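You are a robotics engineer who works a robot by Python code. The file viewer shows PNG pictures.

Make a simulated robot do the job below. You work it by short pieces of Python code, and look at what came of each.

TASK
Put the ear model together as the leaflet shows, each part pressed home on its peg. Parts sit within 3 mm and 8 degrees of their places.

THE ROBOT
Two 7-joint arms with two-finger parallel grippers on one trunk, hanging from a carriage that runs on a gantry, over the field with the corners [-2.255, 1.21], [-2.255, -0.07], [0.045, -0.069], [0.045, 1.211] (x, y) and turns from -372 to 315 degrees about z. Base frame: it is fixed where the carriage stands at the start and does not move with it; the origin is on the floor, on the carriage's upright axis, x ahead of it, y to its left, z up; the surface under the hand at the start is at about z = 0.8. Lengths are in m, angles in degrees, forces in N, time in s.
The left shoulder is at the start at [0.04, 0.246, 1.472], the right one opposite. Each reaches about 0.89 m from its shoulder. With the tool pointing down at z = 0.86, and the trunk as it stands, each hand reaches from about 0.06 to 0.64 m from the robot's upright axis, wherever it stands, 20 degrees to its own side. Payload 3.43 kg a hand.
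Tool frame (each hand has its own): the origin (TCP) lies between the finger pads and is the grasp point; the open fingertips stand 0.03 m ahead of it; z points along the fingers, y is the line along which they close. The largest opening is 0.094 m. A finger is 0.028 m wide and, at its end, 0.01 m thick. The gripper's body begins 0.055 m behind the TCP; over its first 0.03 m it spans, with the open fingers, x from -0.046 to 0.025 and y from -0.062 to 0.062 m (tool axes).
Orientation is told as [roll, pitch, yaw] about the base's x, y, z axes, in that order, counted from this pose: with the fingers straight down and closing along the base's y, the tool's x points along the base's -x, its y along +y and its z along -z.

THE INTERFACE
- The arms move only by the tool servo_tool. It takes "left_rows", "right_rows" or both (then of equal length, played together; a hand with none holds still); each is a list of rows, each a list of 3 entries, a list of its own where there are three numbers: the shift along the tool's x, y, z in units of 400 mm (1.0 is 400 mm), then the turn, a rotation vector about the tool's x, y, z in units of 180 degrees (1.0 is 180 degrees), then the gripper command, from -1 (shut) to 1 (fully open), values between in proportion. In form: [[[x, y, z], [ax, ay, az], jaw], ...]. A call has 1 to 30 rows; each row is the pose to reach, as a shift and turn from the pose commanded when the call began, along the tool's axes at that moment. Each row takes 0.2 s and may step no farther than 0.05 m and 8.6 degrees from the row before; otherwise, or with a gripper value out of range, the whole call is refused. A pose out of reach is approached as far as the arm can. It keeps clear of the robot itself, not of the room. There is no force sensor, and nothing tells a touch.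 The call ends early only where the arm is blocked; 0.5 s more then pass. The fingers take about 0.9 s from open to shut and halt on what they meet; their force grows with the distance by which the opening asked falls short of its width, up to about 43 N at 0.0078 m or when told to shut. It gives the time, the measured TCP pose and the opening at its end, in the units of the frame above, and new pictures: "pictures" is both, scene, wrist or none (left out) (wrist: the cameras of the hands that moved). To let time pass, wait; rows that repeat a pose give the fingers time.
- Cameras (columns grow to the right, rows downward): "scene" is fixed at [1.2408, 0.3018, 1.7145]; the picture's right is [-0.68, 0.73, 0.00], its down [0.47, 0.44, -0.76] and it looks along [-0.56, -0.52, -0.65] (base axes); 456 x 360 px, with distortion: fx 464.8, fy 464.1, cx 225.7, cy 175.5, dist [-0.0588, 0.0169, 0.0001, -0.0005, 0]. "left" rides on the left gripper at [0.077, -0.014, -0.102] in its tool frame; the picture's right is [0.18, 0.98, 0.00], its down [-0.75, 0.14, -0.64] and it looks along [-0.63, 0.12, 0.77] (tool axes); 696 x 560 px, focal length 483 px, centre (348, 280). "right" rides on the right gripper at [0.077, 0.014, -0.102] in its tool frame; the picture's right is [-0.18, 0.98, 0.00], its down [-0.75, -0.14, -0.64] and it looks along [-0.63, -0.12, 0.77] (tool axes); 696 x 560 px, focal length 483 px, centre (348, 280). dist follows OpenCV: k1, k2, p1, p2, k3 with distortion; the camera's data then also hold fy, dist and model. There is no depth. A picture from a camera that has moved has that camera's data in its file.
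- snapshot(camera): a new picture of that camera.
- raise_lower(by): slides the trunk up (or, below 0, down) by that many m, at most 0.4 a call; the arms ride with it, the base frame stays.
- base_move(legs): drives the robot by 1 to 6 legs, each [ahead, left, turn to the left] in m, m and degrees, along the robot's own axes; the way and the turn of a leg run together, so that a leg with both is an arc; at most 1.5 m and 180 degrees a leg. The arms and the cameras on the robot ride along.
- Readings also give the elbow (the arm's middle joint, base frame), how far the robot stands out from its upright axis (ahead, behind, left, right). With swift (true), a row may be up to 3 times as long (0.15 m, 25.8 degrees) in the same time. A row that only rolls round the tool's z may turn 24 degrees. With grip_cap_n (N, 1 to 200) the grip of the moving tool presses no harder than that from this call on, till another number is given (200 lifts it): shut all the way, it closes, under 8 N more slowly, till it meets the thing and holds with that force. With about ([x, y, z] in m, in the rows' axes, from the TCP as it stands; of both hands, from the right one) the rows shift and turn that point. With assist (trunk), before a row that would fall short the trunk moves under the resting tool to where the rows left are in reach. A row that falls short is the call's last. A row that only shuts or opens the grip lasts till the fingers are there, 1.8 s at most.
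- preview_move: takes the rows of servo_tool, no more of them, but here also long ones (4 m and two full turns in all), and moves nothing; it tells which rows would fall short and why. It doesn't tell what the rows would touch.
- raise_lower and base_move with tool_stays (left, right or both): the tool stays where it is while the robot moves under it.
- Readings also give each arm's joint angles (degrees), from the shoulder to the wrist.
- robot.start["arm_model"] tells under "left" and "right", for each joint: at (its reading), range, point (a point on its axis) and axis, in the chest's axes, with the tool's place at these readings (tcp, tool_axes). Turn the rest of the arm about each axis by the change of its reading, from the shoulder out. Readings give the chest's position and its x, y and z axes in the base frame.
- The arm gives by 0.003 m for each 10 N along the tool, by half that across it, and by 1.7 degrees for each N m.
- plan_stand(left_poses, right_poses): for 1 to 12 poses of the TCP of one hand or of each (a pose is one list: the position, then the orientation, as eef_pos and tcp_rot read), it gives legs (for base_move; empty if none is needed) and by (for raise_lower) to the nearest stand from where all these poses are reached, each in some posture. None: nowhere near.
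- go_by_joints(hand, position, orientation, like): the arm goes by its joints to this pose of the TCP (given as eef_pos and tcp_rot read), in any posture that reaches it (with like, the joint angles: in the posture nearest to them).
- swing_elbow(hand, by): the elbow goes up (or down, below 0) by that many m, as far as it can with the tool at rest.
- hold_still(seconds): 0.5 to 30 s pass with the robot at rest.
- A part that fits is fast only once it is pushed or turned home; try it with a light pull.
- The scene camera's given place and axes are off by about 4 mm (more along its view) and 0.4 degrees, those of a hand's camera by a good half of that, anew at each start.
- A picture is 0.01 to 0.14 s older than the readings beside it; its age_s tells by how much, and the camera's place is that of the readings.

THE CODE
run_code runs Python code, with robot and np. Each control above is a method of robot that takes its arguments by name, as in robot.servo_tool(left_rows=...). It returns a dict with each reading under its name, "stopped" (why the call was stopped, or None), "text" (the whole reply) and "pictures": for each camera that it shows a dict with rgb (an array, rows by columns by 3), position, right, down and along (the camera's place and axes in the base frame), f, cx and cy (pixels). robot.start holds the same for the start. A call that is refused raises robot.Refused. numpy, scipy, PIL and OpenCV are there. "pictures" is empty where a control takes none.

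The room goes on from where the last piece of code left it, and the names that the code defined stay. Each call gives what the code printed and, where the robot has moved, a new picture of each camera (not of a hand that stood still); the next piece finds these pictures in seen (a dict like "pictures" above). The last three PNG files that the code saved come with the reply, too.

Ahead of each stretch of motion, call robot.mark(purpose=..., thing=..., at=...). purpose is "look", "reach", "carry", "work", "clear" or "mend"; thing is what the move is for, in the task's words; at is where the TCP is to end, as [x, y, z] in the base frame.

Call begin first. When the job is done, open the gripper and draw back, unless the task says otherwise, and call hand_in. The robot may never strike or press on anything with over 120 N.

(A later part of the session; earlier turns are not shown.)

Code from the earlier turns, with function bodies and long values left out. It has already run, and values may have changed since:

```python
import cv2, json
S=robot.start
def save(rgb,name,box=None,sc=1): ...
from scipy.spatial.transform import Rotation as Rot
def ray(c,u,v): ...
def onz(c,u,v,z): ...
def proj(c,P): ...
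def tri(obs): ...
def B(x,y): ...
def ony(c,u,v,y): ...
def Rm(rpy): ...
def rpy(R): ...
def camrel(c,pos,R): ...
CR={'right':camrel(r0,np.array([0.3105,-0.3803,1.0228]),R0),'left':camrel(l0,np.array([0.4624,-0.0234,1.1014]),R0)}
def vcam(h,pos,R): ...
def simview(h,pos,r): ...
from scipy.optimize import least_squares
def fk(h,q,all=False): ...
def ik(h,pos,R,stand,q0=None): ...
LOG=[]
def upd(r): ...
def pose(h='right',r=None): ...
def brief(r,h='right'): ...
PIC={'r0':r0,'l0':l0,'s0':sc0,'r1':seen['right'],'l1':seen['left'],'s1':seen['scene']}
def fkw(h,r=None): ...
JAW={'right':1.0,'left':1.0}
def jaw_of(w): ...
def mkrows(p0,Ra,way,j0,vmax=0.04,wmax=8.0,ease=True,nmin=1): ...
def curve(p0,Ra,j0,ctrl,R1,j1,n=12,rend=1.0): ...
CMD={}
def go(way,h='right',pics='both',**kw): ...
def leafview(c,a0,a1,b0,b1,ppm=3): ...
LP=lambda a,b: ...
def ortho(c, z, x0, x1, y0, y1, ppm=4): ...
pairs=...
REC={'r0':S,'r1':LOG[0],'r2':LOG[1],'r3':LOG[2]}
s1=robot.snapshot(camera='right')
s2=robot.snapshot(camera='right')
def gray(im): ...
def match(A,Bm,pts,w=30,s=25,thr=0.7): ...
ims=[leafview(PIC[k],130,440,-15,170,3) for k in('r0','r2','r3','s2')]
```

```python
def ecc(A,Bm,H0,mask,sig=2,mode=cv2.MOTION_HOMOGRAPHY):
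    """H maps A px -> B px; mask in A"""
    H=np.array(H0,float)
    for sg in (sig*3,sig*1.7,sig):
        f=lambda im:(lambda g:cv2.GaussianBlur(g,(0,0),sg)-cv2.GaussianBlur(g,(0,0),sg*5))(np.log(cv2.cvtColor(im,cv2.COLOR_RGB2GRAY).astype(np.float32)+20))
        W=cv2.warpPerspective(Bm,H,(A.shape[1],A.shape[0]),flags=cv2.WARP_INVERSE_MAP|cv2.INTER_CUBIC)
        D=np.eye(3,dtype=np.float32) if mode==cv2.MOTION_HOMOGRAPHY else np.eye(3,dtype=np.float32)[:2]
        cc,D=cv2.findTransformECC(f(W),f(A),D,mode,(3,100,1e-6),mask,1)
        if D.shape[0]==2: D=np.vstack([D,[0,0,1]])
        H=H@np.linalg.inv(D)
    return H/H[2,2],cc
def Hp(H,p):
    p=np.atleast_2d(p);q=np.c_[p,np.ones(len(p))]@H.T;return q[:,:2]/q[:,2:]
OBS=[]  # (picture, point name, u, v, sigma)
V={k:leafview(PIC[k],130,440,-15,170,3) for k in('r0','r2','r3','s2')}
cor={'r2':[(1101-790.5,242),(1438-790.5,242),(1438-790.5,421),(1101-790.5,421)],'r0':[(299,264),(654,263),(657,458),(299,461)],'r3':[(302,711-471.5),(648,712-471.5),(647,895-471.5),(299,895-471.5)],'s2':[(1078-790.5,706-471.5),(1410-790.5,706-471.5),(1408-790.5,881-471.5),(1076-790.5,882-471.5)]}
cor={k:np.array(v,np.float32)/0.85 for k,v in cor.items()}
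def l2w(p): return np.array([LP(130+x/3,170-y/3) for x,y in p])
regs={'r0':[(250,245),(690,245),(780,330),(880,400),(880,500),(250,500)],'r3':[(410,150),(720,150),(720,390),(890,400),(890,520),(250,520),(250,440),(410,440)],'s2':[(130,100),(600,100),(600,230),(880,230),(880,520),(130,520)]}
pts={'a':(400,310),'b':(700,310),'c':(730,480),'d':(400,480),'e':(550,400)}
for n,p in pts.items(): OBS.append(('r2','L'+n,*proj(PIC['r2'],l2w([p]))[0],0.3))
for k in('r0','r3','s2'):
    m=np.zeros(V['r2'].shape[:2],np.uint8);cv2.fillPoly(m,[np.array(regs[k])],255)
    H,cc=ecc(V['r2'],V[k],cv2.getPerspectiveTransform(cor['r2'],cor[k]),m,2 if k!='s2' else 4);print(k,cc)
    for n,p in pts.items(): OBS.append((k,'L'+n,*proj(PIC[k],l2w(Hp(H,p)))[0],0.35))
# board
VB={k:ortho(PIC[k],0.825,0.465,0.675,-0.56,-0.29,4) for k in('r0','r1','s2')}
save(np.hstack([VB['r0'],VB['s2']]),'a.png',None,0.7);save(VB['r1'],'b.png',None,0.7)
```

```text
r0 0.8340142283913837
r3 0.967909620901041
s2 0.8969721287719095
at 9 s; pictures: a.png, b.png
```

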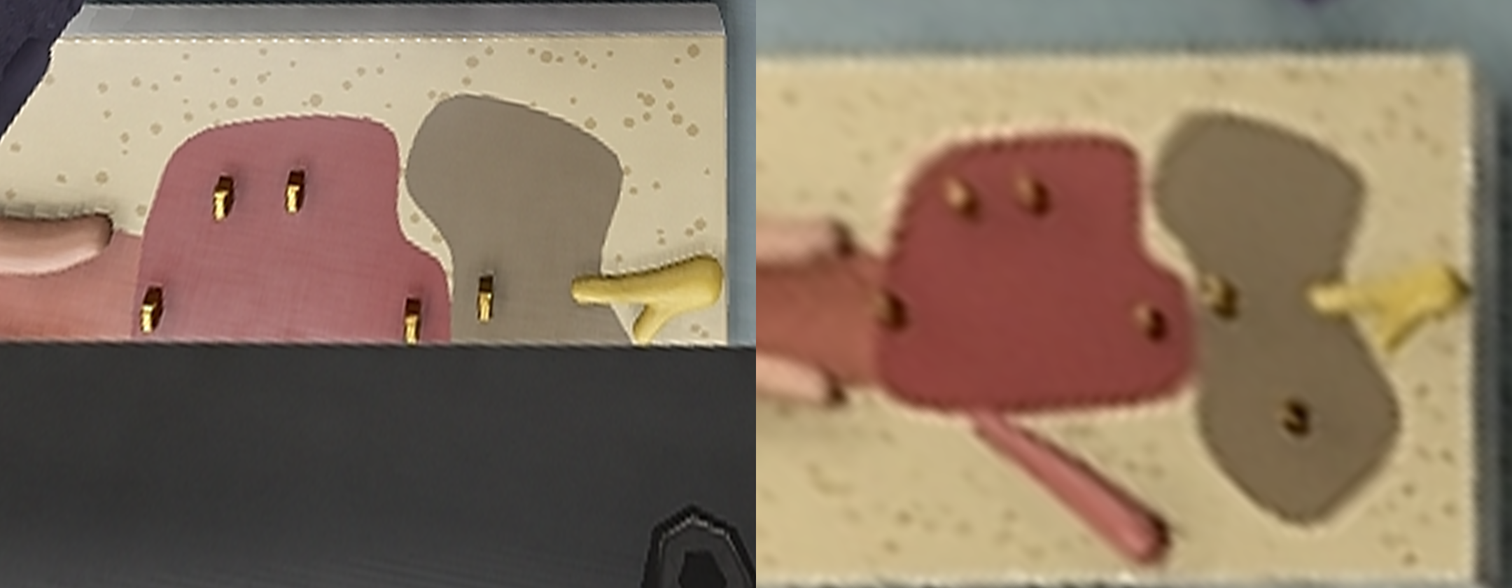

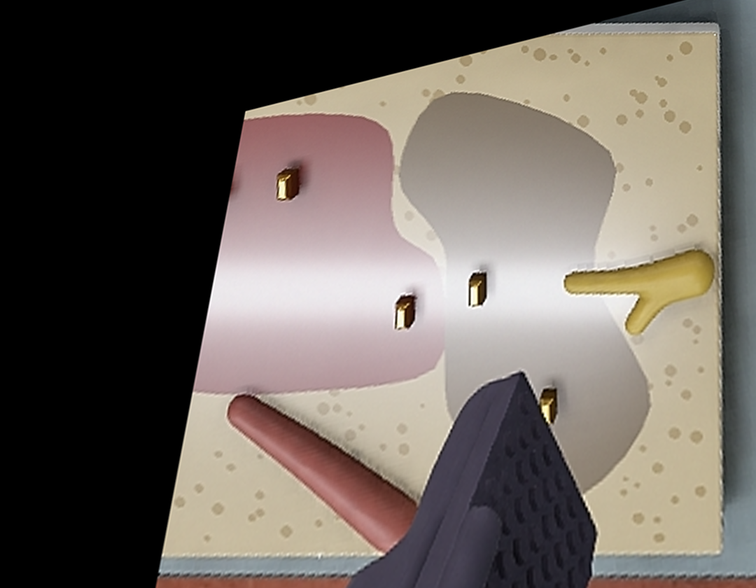

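```python
from scipy import ndimage as ndi
from scipy.spatial import cKDTree
# average a few snapshots of the panel (robot at rest)
acc=[PIC['r3']['rgb'].astype(float)]+[robot.snapshot(camera='right')['pictures']['right']['rgb'].astype(float) for i in range(5)]
PIC['r3']=dict(PIC['r3'],rgb=np.clip(np.mean(acc,0)*1.15,0,255).astype(np.uint8))
Lv=leafview(PIC['r3'],245,392,-2,85,10)
g=cv2.GaussianBlur(cv2.cvtColor(Lv,cv2.COLOR_RGB2GRAY).astype(float),(0,0),1.5)
def edge_line(horiz,c0,rng):
    P=[]
    for t in rng:
        prof=g[c0-14:c0+15,t] if horiz else g[t,c0-14:c0+15]
        i=np.argmin(prof[2:-2])+2;d=(prof[i-1]-prof[i+1])/(2*(prof[i-1]-2*prof[i]+prof[i+1]))
        P.append((t,c0-14+i+d))
    P=np.array(P);k=np.polyfit(P[:,0],P[:,1],1);return k,np.std(P[:,1]-np.polyval(k,P[:,0]))
kt,kb,kl,kr=edge_line(1,89,range(130,1330)),edge_line(1,807,range(40,1370)),edge_line(0,26,range(540,795)),edge_line(0,1389,list(range(230,370))+list(range(450,795)))
print(kt,kb,kl,kr)
def inter(kh,kv):
    x=(kv[0]*kh[1]+kv[1])/(1-kv[0]*kh[0]);return x,kh[0]*x+kh[1]
kl2=np.array([kr[0][0],np.polyval(kl[0],670)-kr[0][0]*670])
cn=np.array([inter(kt[0],kl2),inter(kt[0],kr[0]),inter(kb[0],kr[0]),inter(kb[0],kl2)],np.float32);print(cn)
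# template: 4 px/mm, board 360 x 190, margin 10 mm. board coords (a right, b down) in mm from the centre
TP=4
def b2t(p): return (np.atleast_2d(p)+[190,105])*TP
def t2b(p): return np.atleast_2d(p)/TP-[190,105]
Hl=cv2.getPerspectiveTransform(b2t([(-180,-95),(180,-95),(180,95),(-180,95)]).astype(np.float32),cn)
TEM=cv2.warpPerspective(Lv,Hl,(380*TP,210*TP),flags=cv2.WARP_INVERSE_MAP|cv2.INTER_CUBIC)
def speck(im,ppm=4,thr=0.012):
    f=np.log(im.astype(np.float32)+8);gg=f[...,2]*0.6+f[...,1]*0.4
    s=1.1*ppm;D=cv2.GaussianBlur(gg,(0,0),s*1.8)-cv2.GaussianBlur(gg,(0,0),s)
    lo=ndi.minimum_filter(cv2.GaussianBlur(gg,(0,0),1.5),int(ppm*6)+1);hi=ndi.maximum_filter(cv2.GaussianBlur(gg,(0,0),1.5),int(ppm*6)+1)
    sm=cv2.GaussianBlur(im.astype(np.float32),(0,0),s);tan=(sm[...,0]>sm[...,2]*1.04)&(sm[...,1]>sm[...,0]*0.8)&(sm[...,1]>sm[...,2]*1.03)
    ys,xs=np.nonzero((D==ndi.maximum_filter(D,int(ppm*2)+1))&(D>thr)&(hi-lo<0.62)&tan);out=[]
    for x,y in zip(xs,ys):
        if 2<x<im.shape[1]-3 and 2<y<im.shape[0]-3:
            dx,dy=(D[y,x+1]-D[y,x-1])/2,(D[y+1,x]-D[y-1,x])/2
            Hh=np.array([[D[y,x+1]-2*D[y,x]+D[y,x-1],0],[0,D[y+1,x]-2*D[y,x]+D[y-1,x]]]);Hh[0,1]=Hh[1,0]=(D[y+1,x+1]+D[y-1,x-1]-D[y+1,x-1]-D[y-1,x+1])/4
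            e=np.linalg.eigvalsh(Hh)
            if e[1]<0 and e[0]/e[1]<2.5: out.append(np.array([x,y])-np.linalg.solve(Hh,[dx,dy]))
    return np.array(out)
SP=speck(TEM);im=TEM.copy()
for p in SP: cv2.circle(im,tuple(int(round(v)) for v in p),9,(0,255,0),1)
save(im,'a.png');print(len(SP));SPB=t2b(SP)
```

```text
(array([ 0.0026, 88.4774]), np.float64(0.6268432887498262)) (array([  0.0005, 808.1563]), np.float64(0.7407580263953594)) (array([-0.0115, 33.4192]), np.float64(0.7108189282211319)) (array([  -0.0004, 1386.4812]), np.float64(0.48787500493408026))
[[  25.9809   88.5444]
 [1386.4427   92.0518]
 [1386.1436  808.8484]
 [  25.6805  808.1691]]
136
at 9 s; pictures: a.png
```

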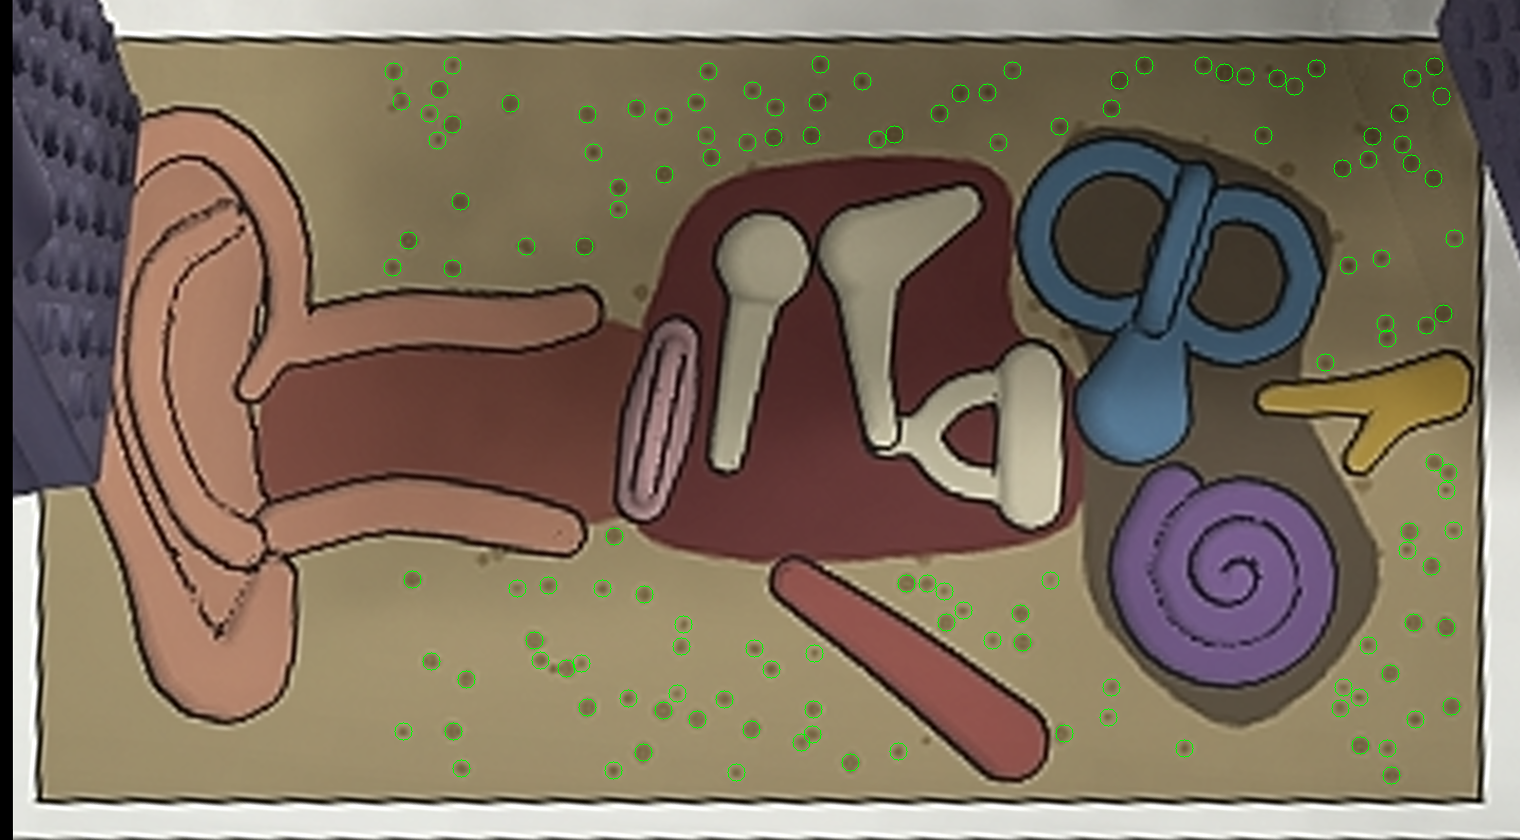

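```python
BZ=0.822
HB=np.array([[0,0.001,0.572],[0.001,0,-0.487],[0,0,1.]])  # board mm -> world xy
def b2w(p,z=None): 
    q=Hp(HB,p);return np.c_[q,np.full(len(q),BZ if z is None else z)]
def boardview(c,z=None,box=(-190,190,-105,105),ppm=4):
    a,b=np.meshgrid(box[0]+np.arange(int((box[1]-box[0])*ppm))/ppm,box[2]+np.arange(int((box[3]-box[2])*ppm))/ppm)
    P=b2w(np.c_[a.ravel(),b.ravel()],z);uv=proj(c,P).astype(np.float32)
    uv[(P-c['position'])@c['along']<0.01]=-10;uv=uv.reshape(*a.shape,2)
    return cv2.remap(c['rgb'],uv[...,0],uv[...,1],cv2.INTER_CUBIC)
def board_match(c,rad=12,tol=0.8,verbose=True):
    im=boardview(c);q=speck(im)
    if len(q)<5: return None
    q=t2b(q)
    d=(q[:,None]-SPB[None]).reshape(-1,2);d=d[np.linalg.norm(d,axis=1)<rad]
    n=np.array([len(x) for x in cKDTree(d).query_ball_point(d,1.3)]);sh=d[n.argmax()]
    pred=SPB+sh
    for it,tl in enumerate((2.0,1.5,1.2,tol,tol)):
        dd,ii=cKDTree(q).query(pred);ok=dd<tl
        if ok.sum()<5: return None
        if ok.sum()>14 and it>0: H,_=cv2.findHomography(SPB[ok],q[ii[ok]],0)
        else: H=np.vstack([cv2.estimateAffinePartial2D(SPB[ok],q[ii[ok]],method=cv2.LMEDS)[0],[0,0,1]])
        pred=Hp(H,SPB)
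    dd,ii=cKDTree(q).query(pred);ok=dd<tol
    if verbose: print('speckles',ok.sum(),'of',len(q),'shift',sh.round(1),'rms',np.sqrt((dd[ok]**2).mean()).round(2))
    return np.nonzero(ok)[0],proj(c,b2w(q[ii[ok]]))
BM={k:board_match(PIC[k]) for k in('r0','r1')}
# scene: align to the template on the outlines
sv=boardview(PIC['s2']);m=np.zeros(TEM.shape[:2],np.uint8)
save(np.vstack([sv,boardview(PIC['r1'])]),'a.png',None,0.7)
```

```text
speckles 60 of 75 shift [6.2 2.8] rms 0.19
speckles 63 of 66 shift [ 4.  -0.3] rms 0.16
at 9 s; pictures: a.png
```

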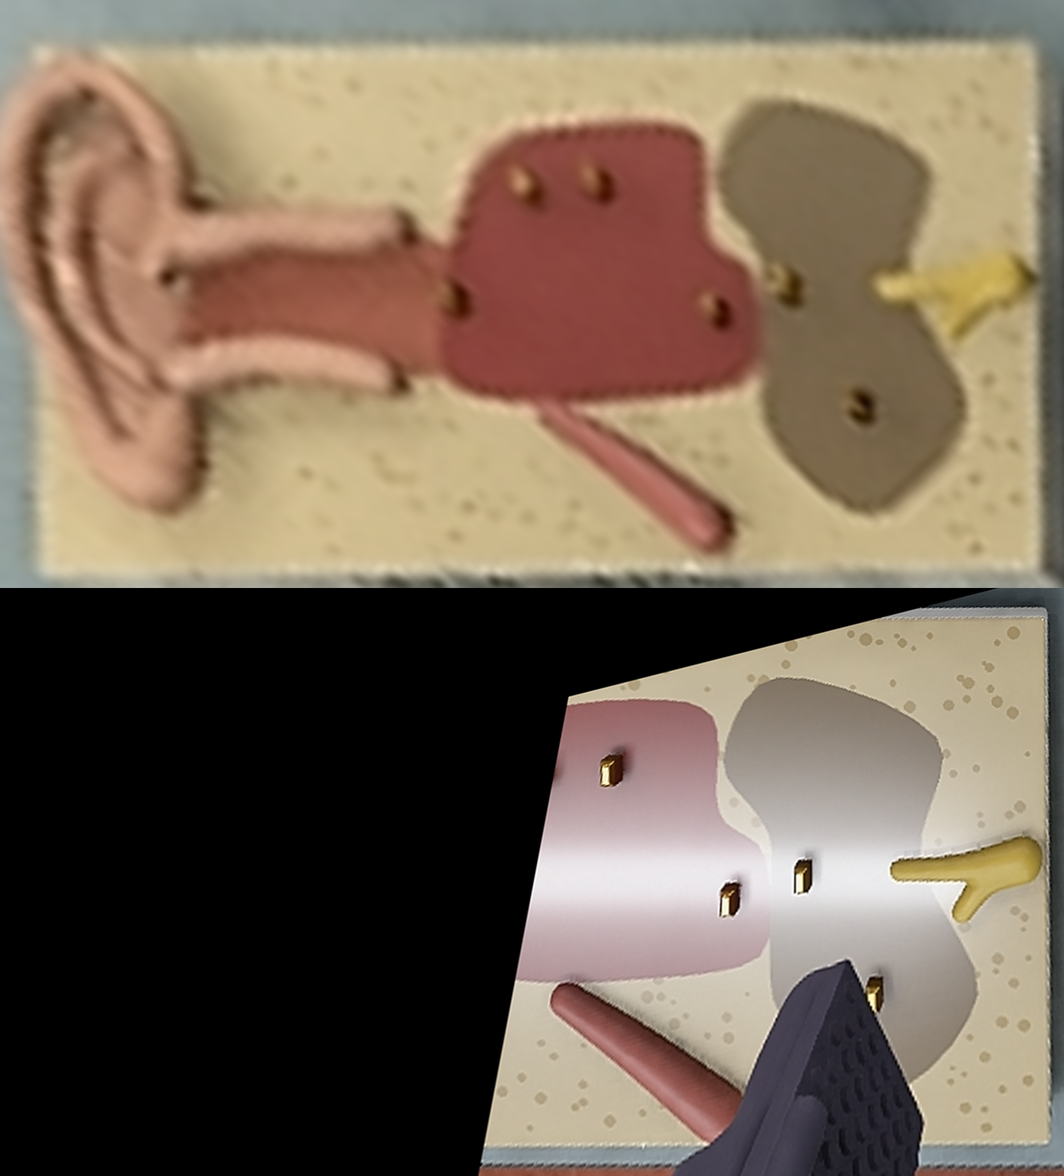

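```python
acc=[PIC[k]['rgb'].astype(float) for k in('s0','s1','s2')]+[robot.snapshot(camera='scene')['pictures']['scene']['rgb'].astype(float) for i in range(5)]
SCAV=np.mean(acc,0).astype(np.uint8)
BM['s2']=board_match(dict(PIC['s2'],rgb=SCAV),tol=1.1)
MOUNT0=dict(p=np.array([0.0770,0.0142,-0.1020]),A=None)
def nominal_mount():
    ps=[];rs=[]
    for k,rr in REC.items():
        if k[0]!='r':continue
        cr=camrel(PIC[k],*pose('right',rr));ps.append(cr['p']);rs.append(cr['A'])
    return np.mean(ps,0),Rot.from_matrix([a for a in rs]).mean().as_matrix()
MOUNT0['A']=nominal_mount()[1];print(nominal_mount())
def fused(k):
    rr=REC[k];c=PIC[k];p,R=pose('right',rr)
    Rc=Rot.from_matrix(np.c_[c['right'],c['down'],c['along']]).as_matrix()@MOUNT0['A'].T;pc=c['position']-Rc@MOUNT0['p']
    if rr is S: ch=np.array(rr['chest position']);wf=1
    else: ch=np.mean([x['chest position'] for x in LOG if 'chest position' in x and abs(x['chest position'][2]-rr['chest position'][2])<0.004],0);wf=2
    pf,Rf=fkw('right',dict(rr,**{'chest position':ch}))
    return (p+pc+wf*pf)/(2+wf),Rot.from_matrix([R,Rc,Rf]).mean([1,1,1.5]).as_matrix()
FING=[((1,-1),(179.9,186.4)),((-1,-1),(212.8,257.7)),((1,1),(507.9,129.9)),((-1,1),(505.5,212.2))]
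def mkcam(p,R,mp,mA):
    A=R@mA;return dict(position=p+R@mp,right=A[:,0],down=A[:,1],along=A[:,2],f=483.4,cx=CX,cy=CY)
CX,CY=347.5,279.5
def BA(verbose=True):
    global MOUNT,BZ,HB,CAM,PTS,TOOL
    rk=[k for k in REC if k[0]=='r' and (BM.get(k) is not None or any(o[0]==k for o in OBS))];F={k:fused(k) for k in rk}
    names=sorted({o[1] for o in OBS})
    P0=[tri([(PIC[o[0]],o[2],o[3]) for o in OBS if o[1]==n])[0] for n in names]
    HB0=HB.copy();BZ0=BZ
    def unpack(x):
        mp=MOUNT0['p']+x[0:3]/1000;mA=Rot.from_rotvec(x[3:6],degrees=True).as_matrix()@MOUNT0['A']
        s=PIC['s2'];Rs=Rot.from_rotvec(x[9:12],degrees=True).as_matrix()
        cams={'s2':dict(s,position=s['position']+x[6:9]/1000,right=Rs@s['right'],down=Rs@s['down'],along=Rs@s['along'])}
        H=HB0@(np.eye(3)+np.array([[x[12]/200,x[13]/200,x[14]],[x[15]/200,x[16]/200,x[17]],[x[18]/4e4,x[19]/4e4,0]]));bz=BZ0+x[20]/1000
        i=24;tool={}
        for k in rk:
            p=F[k][0]+x[i:i+3]/1000;R=Rot.from_rotvec(x[i+3:i+6],degrees=True).as_matrix()@F[k][1];i+=6
            cams[k]=mkcam(p,R,mp,mA);tool[k]=(p,R)
        pts={n:P0[j]+x[i+3*j:i+3*j+3]/1000 for j,n in enumerate(names)}
        return mp,mA,cams,H,bz,pts,tool
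    def res(x,parts=False):
        mp,mA,cams,H,bz,pts,tool=unpack(x);out={}
        out['prior']=np.r_[x[0:3]/2.0,x[3:6]/0.25,x[6:9]/5,x[9:12]/0.4,x[18:20]/1.0,x[21]/2,x[22]/1.0,x[23]/1.0]
        out['pose']=np.concatenate([np.r_[x[24+6*j:27+6*j]/0.45,x[27+6*j:30+6*j]/0.06] for j in range(len(rk))])
        c=mkcam(np.zeros(3),np.eye(3),mp,mA)
        out['fing']=np.concatenate([(proj(c,[sx*(0.013+x[21]/1000),sy*(0.0475+x[22]/1000),0.03+x[23]/1000])[0]-uv)/0.8 for (sx,sy),uv in FING])
        out['obs']=np.concatenate([(proj(cams[k],pts[n])[0]-[u,v])/sg for k,n,u,v,sg in OBS])
        for k,m in BM.items():
            if m is None: continue
            q=Hp(H,SPB[m[0]]);P=np.c_[q,np.full(len(q),bz)];dist=np.linalg.norm(P-cams[k]['position'],axis=1)
            out['b'+k]=((proj(cams[k],P)-m[1])/np.hypot(0.35,0.00025*483/dist)[:,None]).ravel()
        return out if parts else np.concatenate(list(out.values()))
    s=least_squares(res,np.zeros(24+6*len(rk)+3*len(names)),loss='soft_l1',f_scale=2)
    mp,mA,CAM,HB,BZ,PTS,TOOL=unpack(s.x);HB=HB/HB[2,2];MOUNT=dict(p=mp,A=mA)
    sd=np.sqrt(np.diag(np.linalg.inv(s.jac.T@s.jac)))
    for k in CAM: CAM[k]['rgb']=PIC[k]['rgb']
    if verbose:
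        print('mount',s.x[:6].round(2),'sd',sd[:6].round(2));print('scene',s.x[6:12].round(2),'fing',s.x[21:24].round(2));print('BZ',round(BZ,4),sd[20].round(2),'sd xy',sd[[14,17]].round(2))
        print({k:round(float(np.sqrt((v**2).mean())),2) for k,v in res(s.x,True).items()})
        print('corners',Hp(HB,[(-180,-95),(180,-95),(180,95),(-180,95)]).tolist())
    return s
s=BA();print(s.x[24:48].reshape(-1,6))
```

```text
speckles 41 of 134 shift [0.3 3.4] rms 0.61
(array([ 0.0772,  0.0144, -0.1019]), array([[-0.184 , -0.754 , -0.6306],
       [ 0.9829, -0.141 , -0.1183],
       [ 0.0003, -0.6415,  0.7671]]))
mount [-2.41  0.85  2.84  0.21 -0.01  0.06] sd [0.48 0.31 0.91 0.07 0.1  0.1 ]
scene [ 0.9   5.5   0.2   0.04 -0.05 -0.06] fing [ 0.56  0.49 -0.43]
BZ 0.8202 1.2 sd xy [0.58 0.71]
{'prior': 0.68, 'pose': 0.25, 'fing': 0.28, 'obs': 0.27, 'br0': 0.31, 'br1': 0.36, 'bs2': 0.35}
corners [[0.4824589923205537, -0.6621140616905865], [0.48017611911301217, -0.3016576688352222], [0.6693068525951725, -0.30017239917740746], [0.6713764853444639, -0.6584829847702834]]
[[ 0.1016  0.0548 -0.2411 -0.011  -0.0071  0.0075]
 [-0.0083 -0.2571  0.1127 -0.0129  0.0044  0.0063]
 [ 0.1274 -0.0096  0.0106 -0.0055 -0.0099 -0.0101]
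 [-0.2337  0.1659  0.1097  0.0013  0.0111 -0.0044]]
at 9 s; pictures: none, as the robot has not moved
```

```python
def crop(c,P,half=20,sc=12):
    u,v=proj(c,P)[0];u0,v0=int(round(u))-half,int(round(v))-half
    M=np.array([[1/sc,0,u0-0.5+0.5/sc],[0,1/sc,v0-0.5+0.5/sc]])
    im=cv2.warpAffine(c['rgb'],M,(2*half*sc,2*half*sc),flags=cv2.WARP_INVERSE_MAP|cv2.INTER_CUBIC)
    return im,(lambda Q:(proj(c,Q)-[u0-0.5,v0-0.5])*sc-0.5),(lambda x,y:(u0-0.5+(x+.5)/sc,v0-0.5+(y+.5)/sc))
PEG={'coch':np.array([116.5,40.5]),'can':np.array([93.2,-3.5]),'stap':np.array([67.6,4.2]),'drum':np.array([-25.5,0]),'inc':np.array([25.5,-42]),'mal':np.array([0.6,-40])}
PD=[2.5,4.0,8.0,1.2]
def pegwire(ab,pd=None,ang=0):
    w,l,h,ch=pd or PD;Rr=np.array([[np.cos(ang),-np.sin(ang)],[np.sin(ang),np.cos(ang)]])
    sq=np.array([(-1,-1),(1,-1),(1,1),(-1,1)])
    return [b2w(ab+(sq*[w,l])@Rr.T),b2w(ab+(sq*[w,l])@Rr.T,BZ+(h-ch)/1000),b2w(ab+(sq*[w-ch,l-ch])@Rr.T,BZ+h/1000)]
def drawpeg(c,n,half=14,sc=12,on=True):
    im,f,_=crop(c,b2w(PEG[n],BZ+0.004),half,sc)
    if on:
        for W in pegwire(PEG[n]): cv2.polylines(im,[np.round(f(W)*16).astype(np.int32)],True,(0,255,255),1,cv2.LINE_AA,4)
    return im
rows_=[np.hstack([drawpeg(CAM['r0'],n,on=o) for n in('can','stap','inc','mal','drum')]) for o in(0,1)]+[np.hstack([drawpeg(CAM['r1'],n,on=o) for n in('can','stap','inc','coch','coch')]) for o in(0,1)]
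save(np.vstack(rows_),'a.png',None,0.9)
# board side: lower edge
for k,P in (('r0',(100,-95)),('r1',(170,-95))):
    im,f,g_=crop(CAM[k],b2w(P,0.812),20,12)
    for z in (0.820,0.810,0.805,0.800):
        cv2.polylines(im,[np.round(f(b2w([(P[0]-4,-95),(P[0]+4,-95)],z))).astype(np.int32)],False,(255,0,0),1)
    rows_.append(im)
save(np.hstack(rows_[-2:]),'b.png')
```

```text
at 9 s; pictures: a.png, b.png
```

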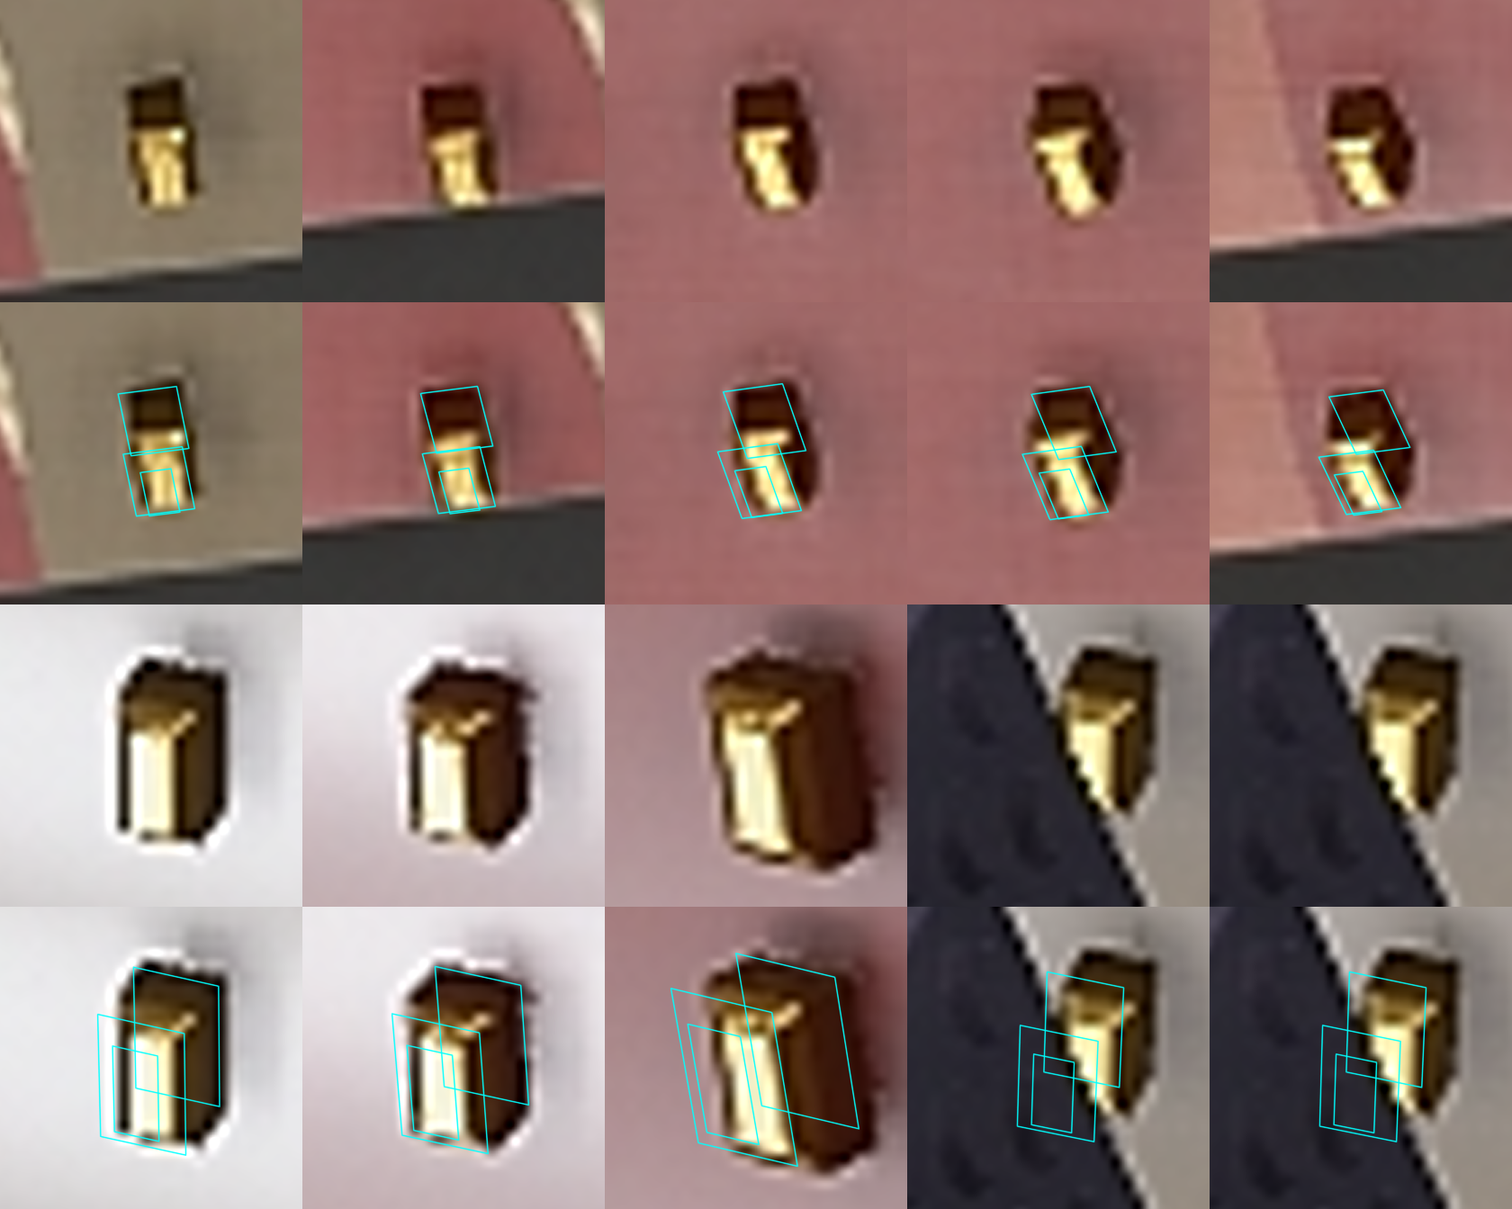

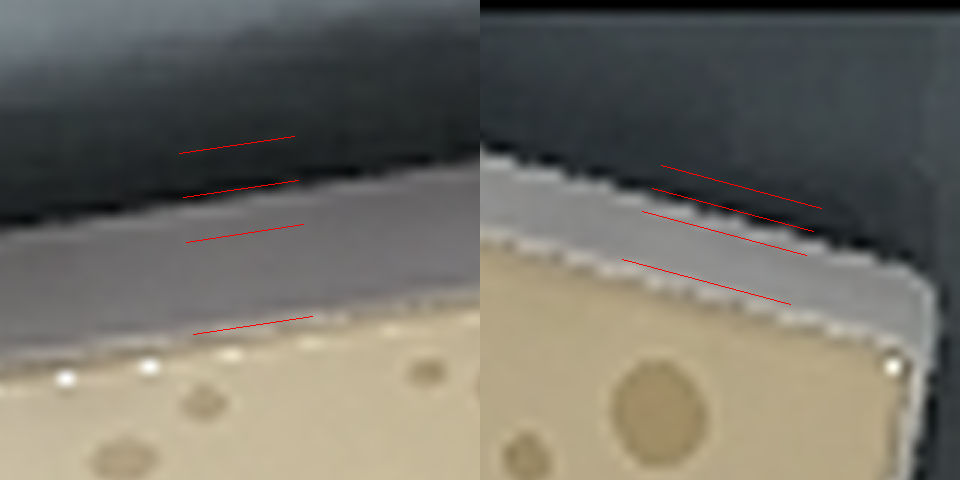

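```python
def grid_ortho(c,z,ctr,half=40,ppm=10):
    im=ortho(c,z,ctr[0]-half/1000,ctr[0]+half/1000,ctr[1]-half/1000,ctr[1]+half/1000,ppm).copy()
    n=im.shape[0]
    for t in range(0,n,10*ppm):
        for u in range(0,n,10*ppm): cv2.drawMarker(im,(t,u),(255,255,0),cv2.MARKER_CROSS,7,1)
    return im
def temcrop(ab,half=40,ppm=10):
    o=b2t(np.array(ab)-half)[0];M=np.array([[TP/ppm,0,o[0]],[0,TP/ppm,o[1]]])
    im=cv2.warpAffine(TEM,M,(2*half*ppm,2*half*ppm),flags=cv2.WARP_INVERSE_MAP|cv2.INTER_CUBIC);im=np.clip(im*1.4,0,255).astype(np.uint8)
    for t in range(0,im.shape[0],10*ppm):
        for u in range(0,im.shape[0],10*ppm): cv2.drawMarker(im,(t,u),(255,255,0),cv2.MARKER_CROSS,7,1)
    return im
SC=dict(CAM['s2'],rgb=SCAV)
pc=onz(CAM['r0'],386,186,0.813);print(pc)
save(np.hstack([grid_ortho(CAM['r0'],0.813,pc),temcrop((117,39))]),'a.png')
save(np.hstack([crop(SC,pc,20,16)[0],crop(SC,[0.302,-0.165,0.815],20,16)[0]]),'b.png')
# table height from the leaflet's foot
print(tri([(CAM['r2'],96,41),(CAM['r3'],80,67)]))
save(np.hstack([crop(CAM['r2'],onz(CAM['r2'],96,41,0.8),20,16)[0],crop(CAM['r3'],onz(CAM['r3'],80,67,0.8),20,16)[0]]),'c.png')
```

```text
[ 0.4099 -0.3715  0.813 ]
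(array([ 0.3417, -0.2787,  0.8254]), [array([-0.1, -0.1]), array([0.1, 0.3])])
at 9 s; pictures: a.png, b.png, c.png
```

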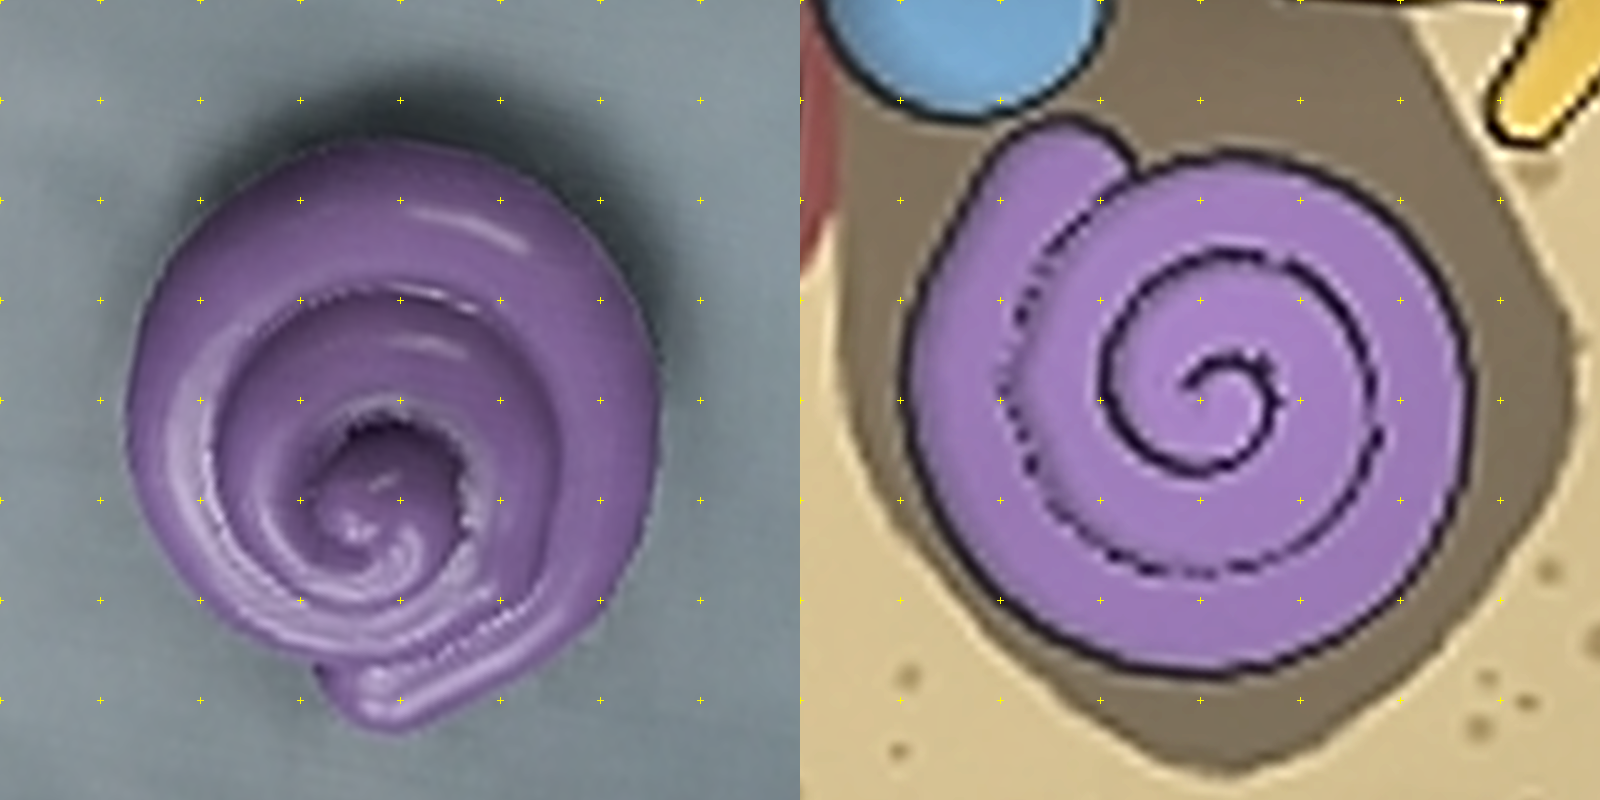

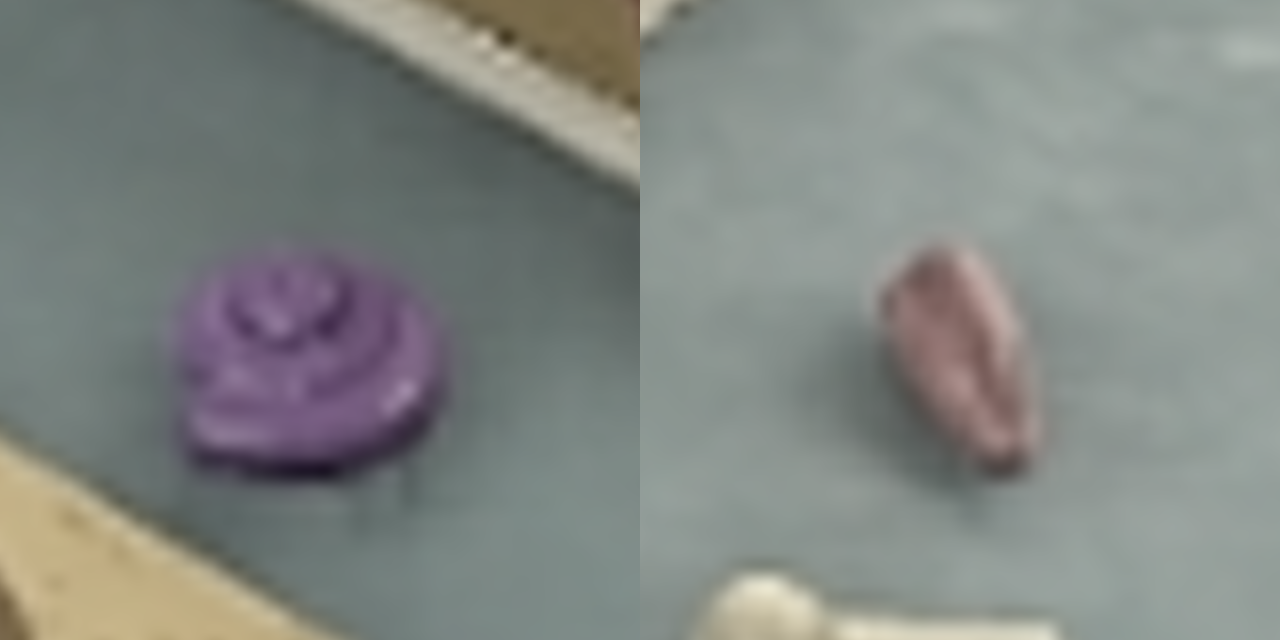

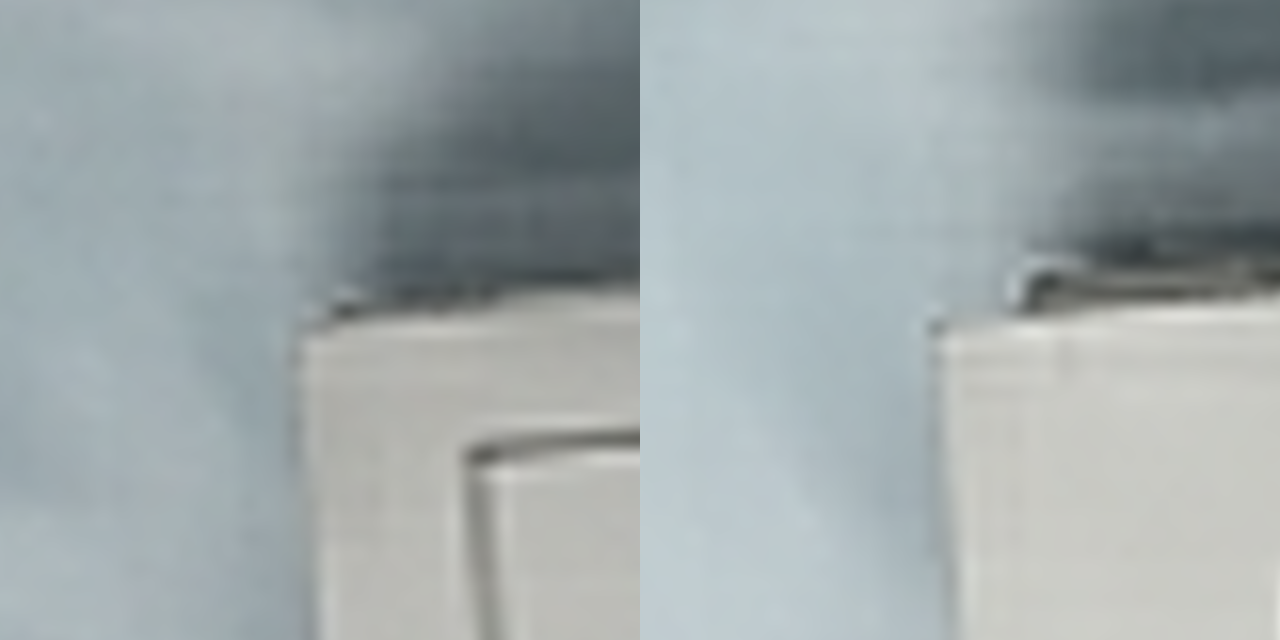

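```python
print(PTS)
def rec(r,k):
    PIC[k]=r['pictures']['right'];REC[k]=r
    p,R=fused(k);TOOL[k]=(p,R);CAM[k]=dict(mkcam(p,R,MOUNT['p'],MOUNT['A']),rgb=PIC[k]['rgb'])
    print('fused',p,rpy(R).round(2),'vs cmd',((p-CMD['right'][0])*1000).round(1))
    return CAM[k]
tp=[0.409,-0.372,0.895]
robot.mark(purpose='reach',thing='cochlea',at=[0.409,-0.372,0.838])
way=curve(*CMD['right'],JAW['right'],[[0.39,-0.37,0.92],tp],Rm([0,0,145]),jaw_of(0.078),n=6)
r=go(way)
c=rec(r,'r4')
save(grid_ortho(c,0.813,pc),'a.png')
```

```text
{'La': array([ 0.2919, -0.4288,  0.8666]), 'Lb': array([ 0.2924, -0.3305,  0.8666]), 'Lc': array([ 0.32  , -0.3209,  0.8186]), 'Ld': array([ 0.3194, -0.4289,  0.8186]), 'Le': array([ 0.3067, -0.3797,  0.8412])}
t 10.9 stop None [0.4084, -0.3731, 0.8965] [-0.2, 0.0, 144.9] w 0.0829 q [-24.9, 70.2, -24.7, 106.7, -44.0, -30.4, -26.5] elb [0.2891, -0.5668, 1.3439] chest [0.0436, -0.0642, 1.4713]
rows 7 err mm [-0.6 -1.1  1.5]
fused [ 0.4083 -0.3728  0.8961] [ -0.12  -0.02 144.88] vs cmd [-0.7 -0.8  1.1]
at 11 s; pictures: scene, right, a.png
```

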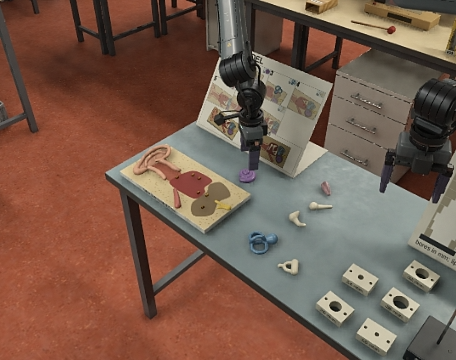

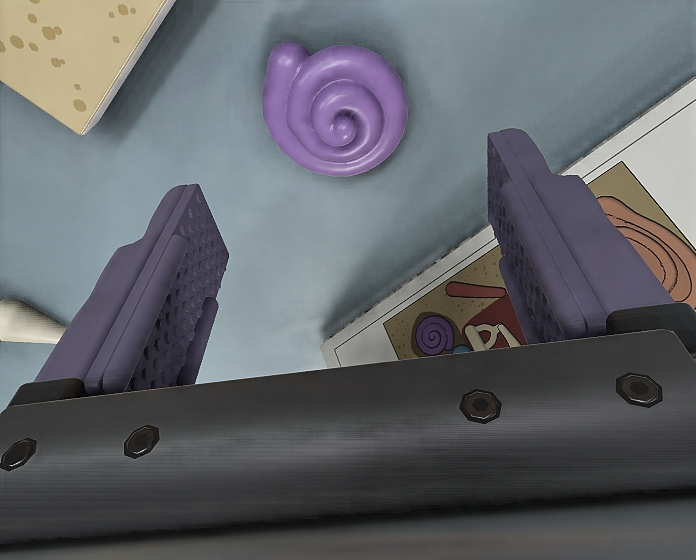

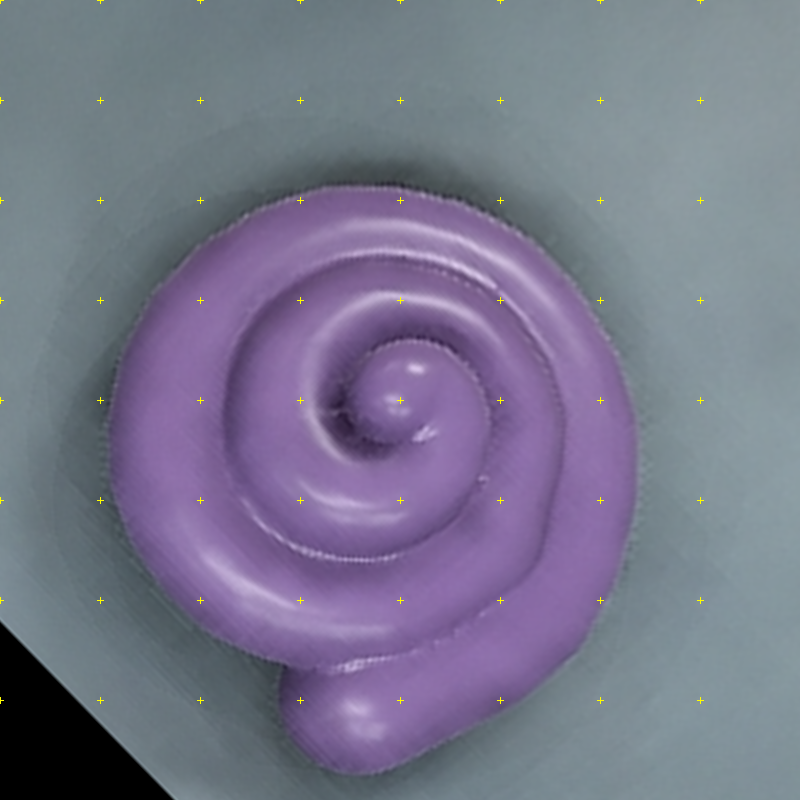

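```python
BM['r4']=board_match(CAM['r4'],rad=5)
s=BA()
def rays(c,uv):
    uv=np.atleast_2d(uv)
    if c.get('ortho'):
        ab=t2b(uv);return np.c_[ab[:,1],ab[:,0],np.full(len(ab),100.)],np.tile([0,0,-1.],(len(ab),1))
    if c.get('dist') is not None:
        K=np.array([[c['f'],0,c['cx']],[0,c['fy'],c['cy']],[0,0,1]]);xy=cv2.undistortPoints(uv.reshape(-1,1,2).astype(float),K,np.array(c['dist']))[:,0]
    else: xy=(uv-[c['cx'],c['cy']])/c['f']
    d=xy[:,:1]*c['right']+xy[:,1:]*c['down']+c['along'];d/=np.linalg.norm(d,axis=1)[:,None]
    return np.tile(np.array(c['position'])*1000,(len(d),1)),d
def sdf(o,d,Sp):
    D=Sp[None,:,:3]-o[:,None];t=np.einsum('nmk,nk->nm',D,d)
    return (np.sqrt(np.maximum((D**2).sum(2)-t*t,0))-Sp[None,:,3]).min(1)
def chain(ctrl,step=0.8,smooth=False,closed=False):
    ctrl=np.array(ctrl,float)
    if len(ctrl)==1: return ctrl
    n=len(ctrl)-1;t=np.linspace(0,n,n*step+1) if isinstance(step,int) else np.linspace(0,n,n*16+1)
    return np.c_[[np.interp(t,np.arange(n+1),ctrl[:,k]) for k in range(4)]].T
def place(Sp,pose6):
    R=Rot.from_euler('xyz',[pose6[4],pose6[5],pose6[3]],degrees=True).as_matrix()
    return np.c_[Sp[:,:3]@R.T+pose6[:3],Sp[:,3]]
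TC=dict(ortho=True,rgb=TEM)
def projS(c,Sp):
    return b2t(Sp[:,[1,0]]) if c.get('ortho') else proj(c,Sp[:,:3]/1000)
def contour(c,Sp,step=2):
    uv=projS(c,Sp);sc_=TP if c.get('ortho') else c['f']/np.linalg.norm(Sp[:,:3].mean(0)-c['position']*1000)
    m=Sp[:,3].max()*sc_*1.6+4;lo=np.floor(uv.min(0)-m);hi=np.ceil(uv.max(0)+m);gs=1.0 if sc_<1.2 else 2.0
    U,Vv=np.meshgrid(np.arange(lo[0],hi[0],gs),np.arange(lo[1],hi[1],gs))
    F=sdf(*rays(c,np.c_[U.ravel(),Vv.ravel()]),Sp).reshape(U.shape)
    cs,_=cv2.findContours((F<0).astype(np.uint8),cv2.RETR_LIST,cv2.CHAIN_APPROX_NONE)
    P=np.vstack([x[:,0] for x in cs if len(x)>8]).astype(float)*gs+lo
    f=lambda q:sdf(*rays(c,q),Sp)
    for i in range(2):
        v=f(P);G=np.c_[f(P+[.5,0])-f(P-[.5,0]),f(P+[0,.5])-f(P-[0,.5])];n=np.linalg.norm(G,axis=1)+1e-9
        P=P-G*(np.clip(v/n,-3,3)/n)[:,None]
    ok=n>0.6*np.median(n)
    return P[ok],(G/n[:,None])[ok]
def fingermask(c):
    im=cv2.GaussianBlur(c['rgb'].astype(np.float32),(0,0),1);return None
def edges(c,Sp,rng=3,score=None,mask=None):
    P,N=contour(c,Sp);t=np.arange(-rng-1,rng+1.01,0.25)
    Q=(P[:,None]+N[:,None]*t[None,:,None]).astype(np.float32)
    im=cv2.GaussianBlur(c['rgb'].astype(np.float32),(0,0),0.6)
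    prof=cv2.remap(im,Q[...,0],Q[...,1],cv2.INTER_CUBIC)
    if c.get('ortho'): g=-np.log(prof.sum(2)+10);g=g-g.min(1)[:,None];thr=0.25
    else:
        L=np.log(prof+12);D=(np.roll(L,-2,1)-np.roll(L,2,1))
        if score is not None: g=-(D@np.array(score,float))
        else: g=np.sqrt(((D-D.mean(2,keepdims=True))**2).sum(2)*6+D.mean(2)**2)
        thr=0.04
    g=g[:,4:-4];t=t[4:-4];i=(g*np.exp(-(t/(rng*1.2))**2/2)).argmax(1);k=np.arange(len(i))
    for _ in range(3):
        i=np.clip(i,1,len(t)-2);i=i+(g[k,i+1]>g[k,i]).astype(int)-(g[k,i-1]>g[k,i]).astype(int)
    ok=(i>0)&(i<len(t)-1);i=np.clip(i,1,len(t)-2);ok&=g[k,i]>thr
    den=g[k,i-1]-2*g[k,i]+g[k,i+1];tt=t[i]+0.25*np.clip((g[k,i-1]-g[k,i+1])/(2*den-1e-9),-1,1)
    E=P+N*tt[:,None];H_,W_=im.shape[:2]
    ok&=(E[:,0]>3)&(E[:,0]<W_-4)&(E[:,1]>3)&(E[:,1]<H_-4)
    if mask is not None: ok&=mask(E)
    return E[ok]
def show(c,Sp,E=None,size=760):
    P,_=contour(c,Sp);ctr=(P.min(0)+P.max(0))/2;half=(P.max(0)-P.min(0)).max()/2*1.25+3;s_=size/(2*half);o=ctr-half
    im=cv2.warpAffine(c['rgb'],np.array([[1/s_,0,o[0]],[0,1/s_,o[1]]]),(size,size),flags=cv2.WARP_INVERSE_MAP|cv2.INTER_CUBIC)
    for p in P: cv2.circle(im,tuple(np.round((p-o)*s_*4).astype(int)),5,(255,255,0),-1,cv2.LINE_AA,2)
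    if E is not None:
        for p in E: cv2.circle(im,tuple(np.round((p-o)*s_*4).astype(int)),4,(255,0,0),-1,cv2.LINE_AA,2)
    return im
# part frame: origin on the peg, x down the leaflet, y right, z = world mm above 800
def coch_model(q):
    R0_,R1_,R2_,r0_,r1_,z0,z1,tx,ty,tz,tr_,th0=q
    th=np.radians(np.arange(0,541,4.));u=th/(2*np.pi)
    R=R0_+R1_*u+R2_*u*u;a=np.radians(th0)+th
    sp=np.c_[R*np.cos(a),R*np.sin(a),z0+z1*u,r0_+r1_*u]
    return np.vstack([chain([[tx,ty,tz,tr_],sp[0]]),sp,[[0,0,z0+8,8]]])
qc=np.array([22,-6.0,0,7.3,-1,8,5,-22,-13,8,6.3,258])
Sp=coch_model(qc)
pw=np.array([409.5,-372.5,800,145,0,0.])
ims=[show(TC,place(Sp,np.array([39.3,117,0,0,0,0])),size=520),show(CAM['r4'],place(Sp,pw),size=520),show(CAM['r0'],place(Sp,pw),size=520)]
save(np.hstack(ims),'a.png')
```

```text
speckles 9 of 9 shift [-0.1 -0.6] rms 0.28
mount [-2.48  0.81  2.89  0.2   0.01  0.05] sd [0.44 0.31 0.9  0.07 0.09 0.1 ]
scene [ 0.86  5.45 -0.19  0.04 -0.04 -0.06] fing [ 0.55  0.47 -0.39]
BZ 0.8199 1.09 sd xy [0.52 0.58]
{'prior': 0.61, 'pose': 0.24, 'fing': 0.29, 'obs': 0.28, 'br0': 0.31, 'br1': 0.36, 'bs2': 0.35, 'br4': 0.94}
corners [[0.48239367844536357, -0.6622390523780884], [0.4801285973340233, -0.30163807928688396], [0.669215760867605, -0.30019871339571985], [0.6712601653815773, -0.6583656194533742]]
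at 11 s; pictures: a.png
```

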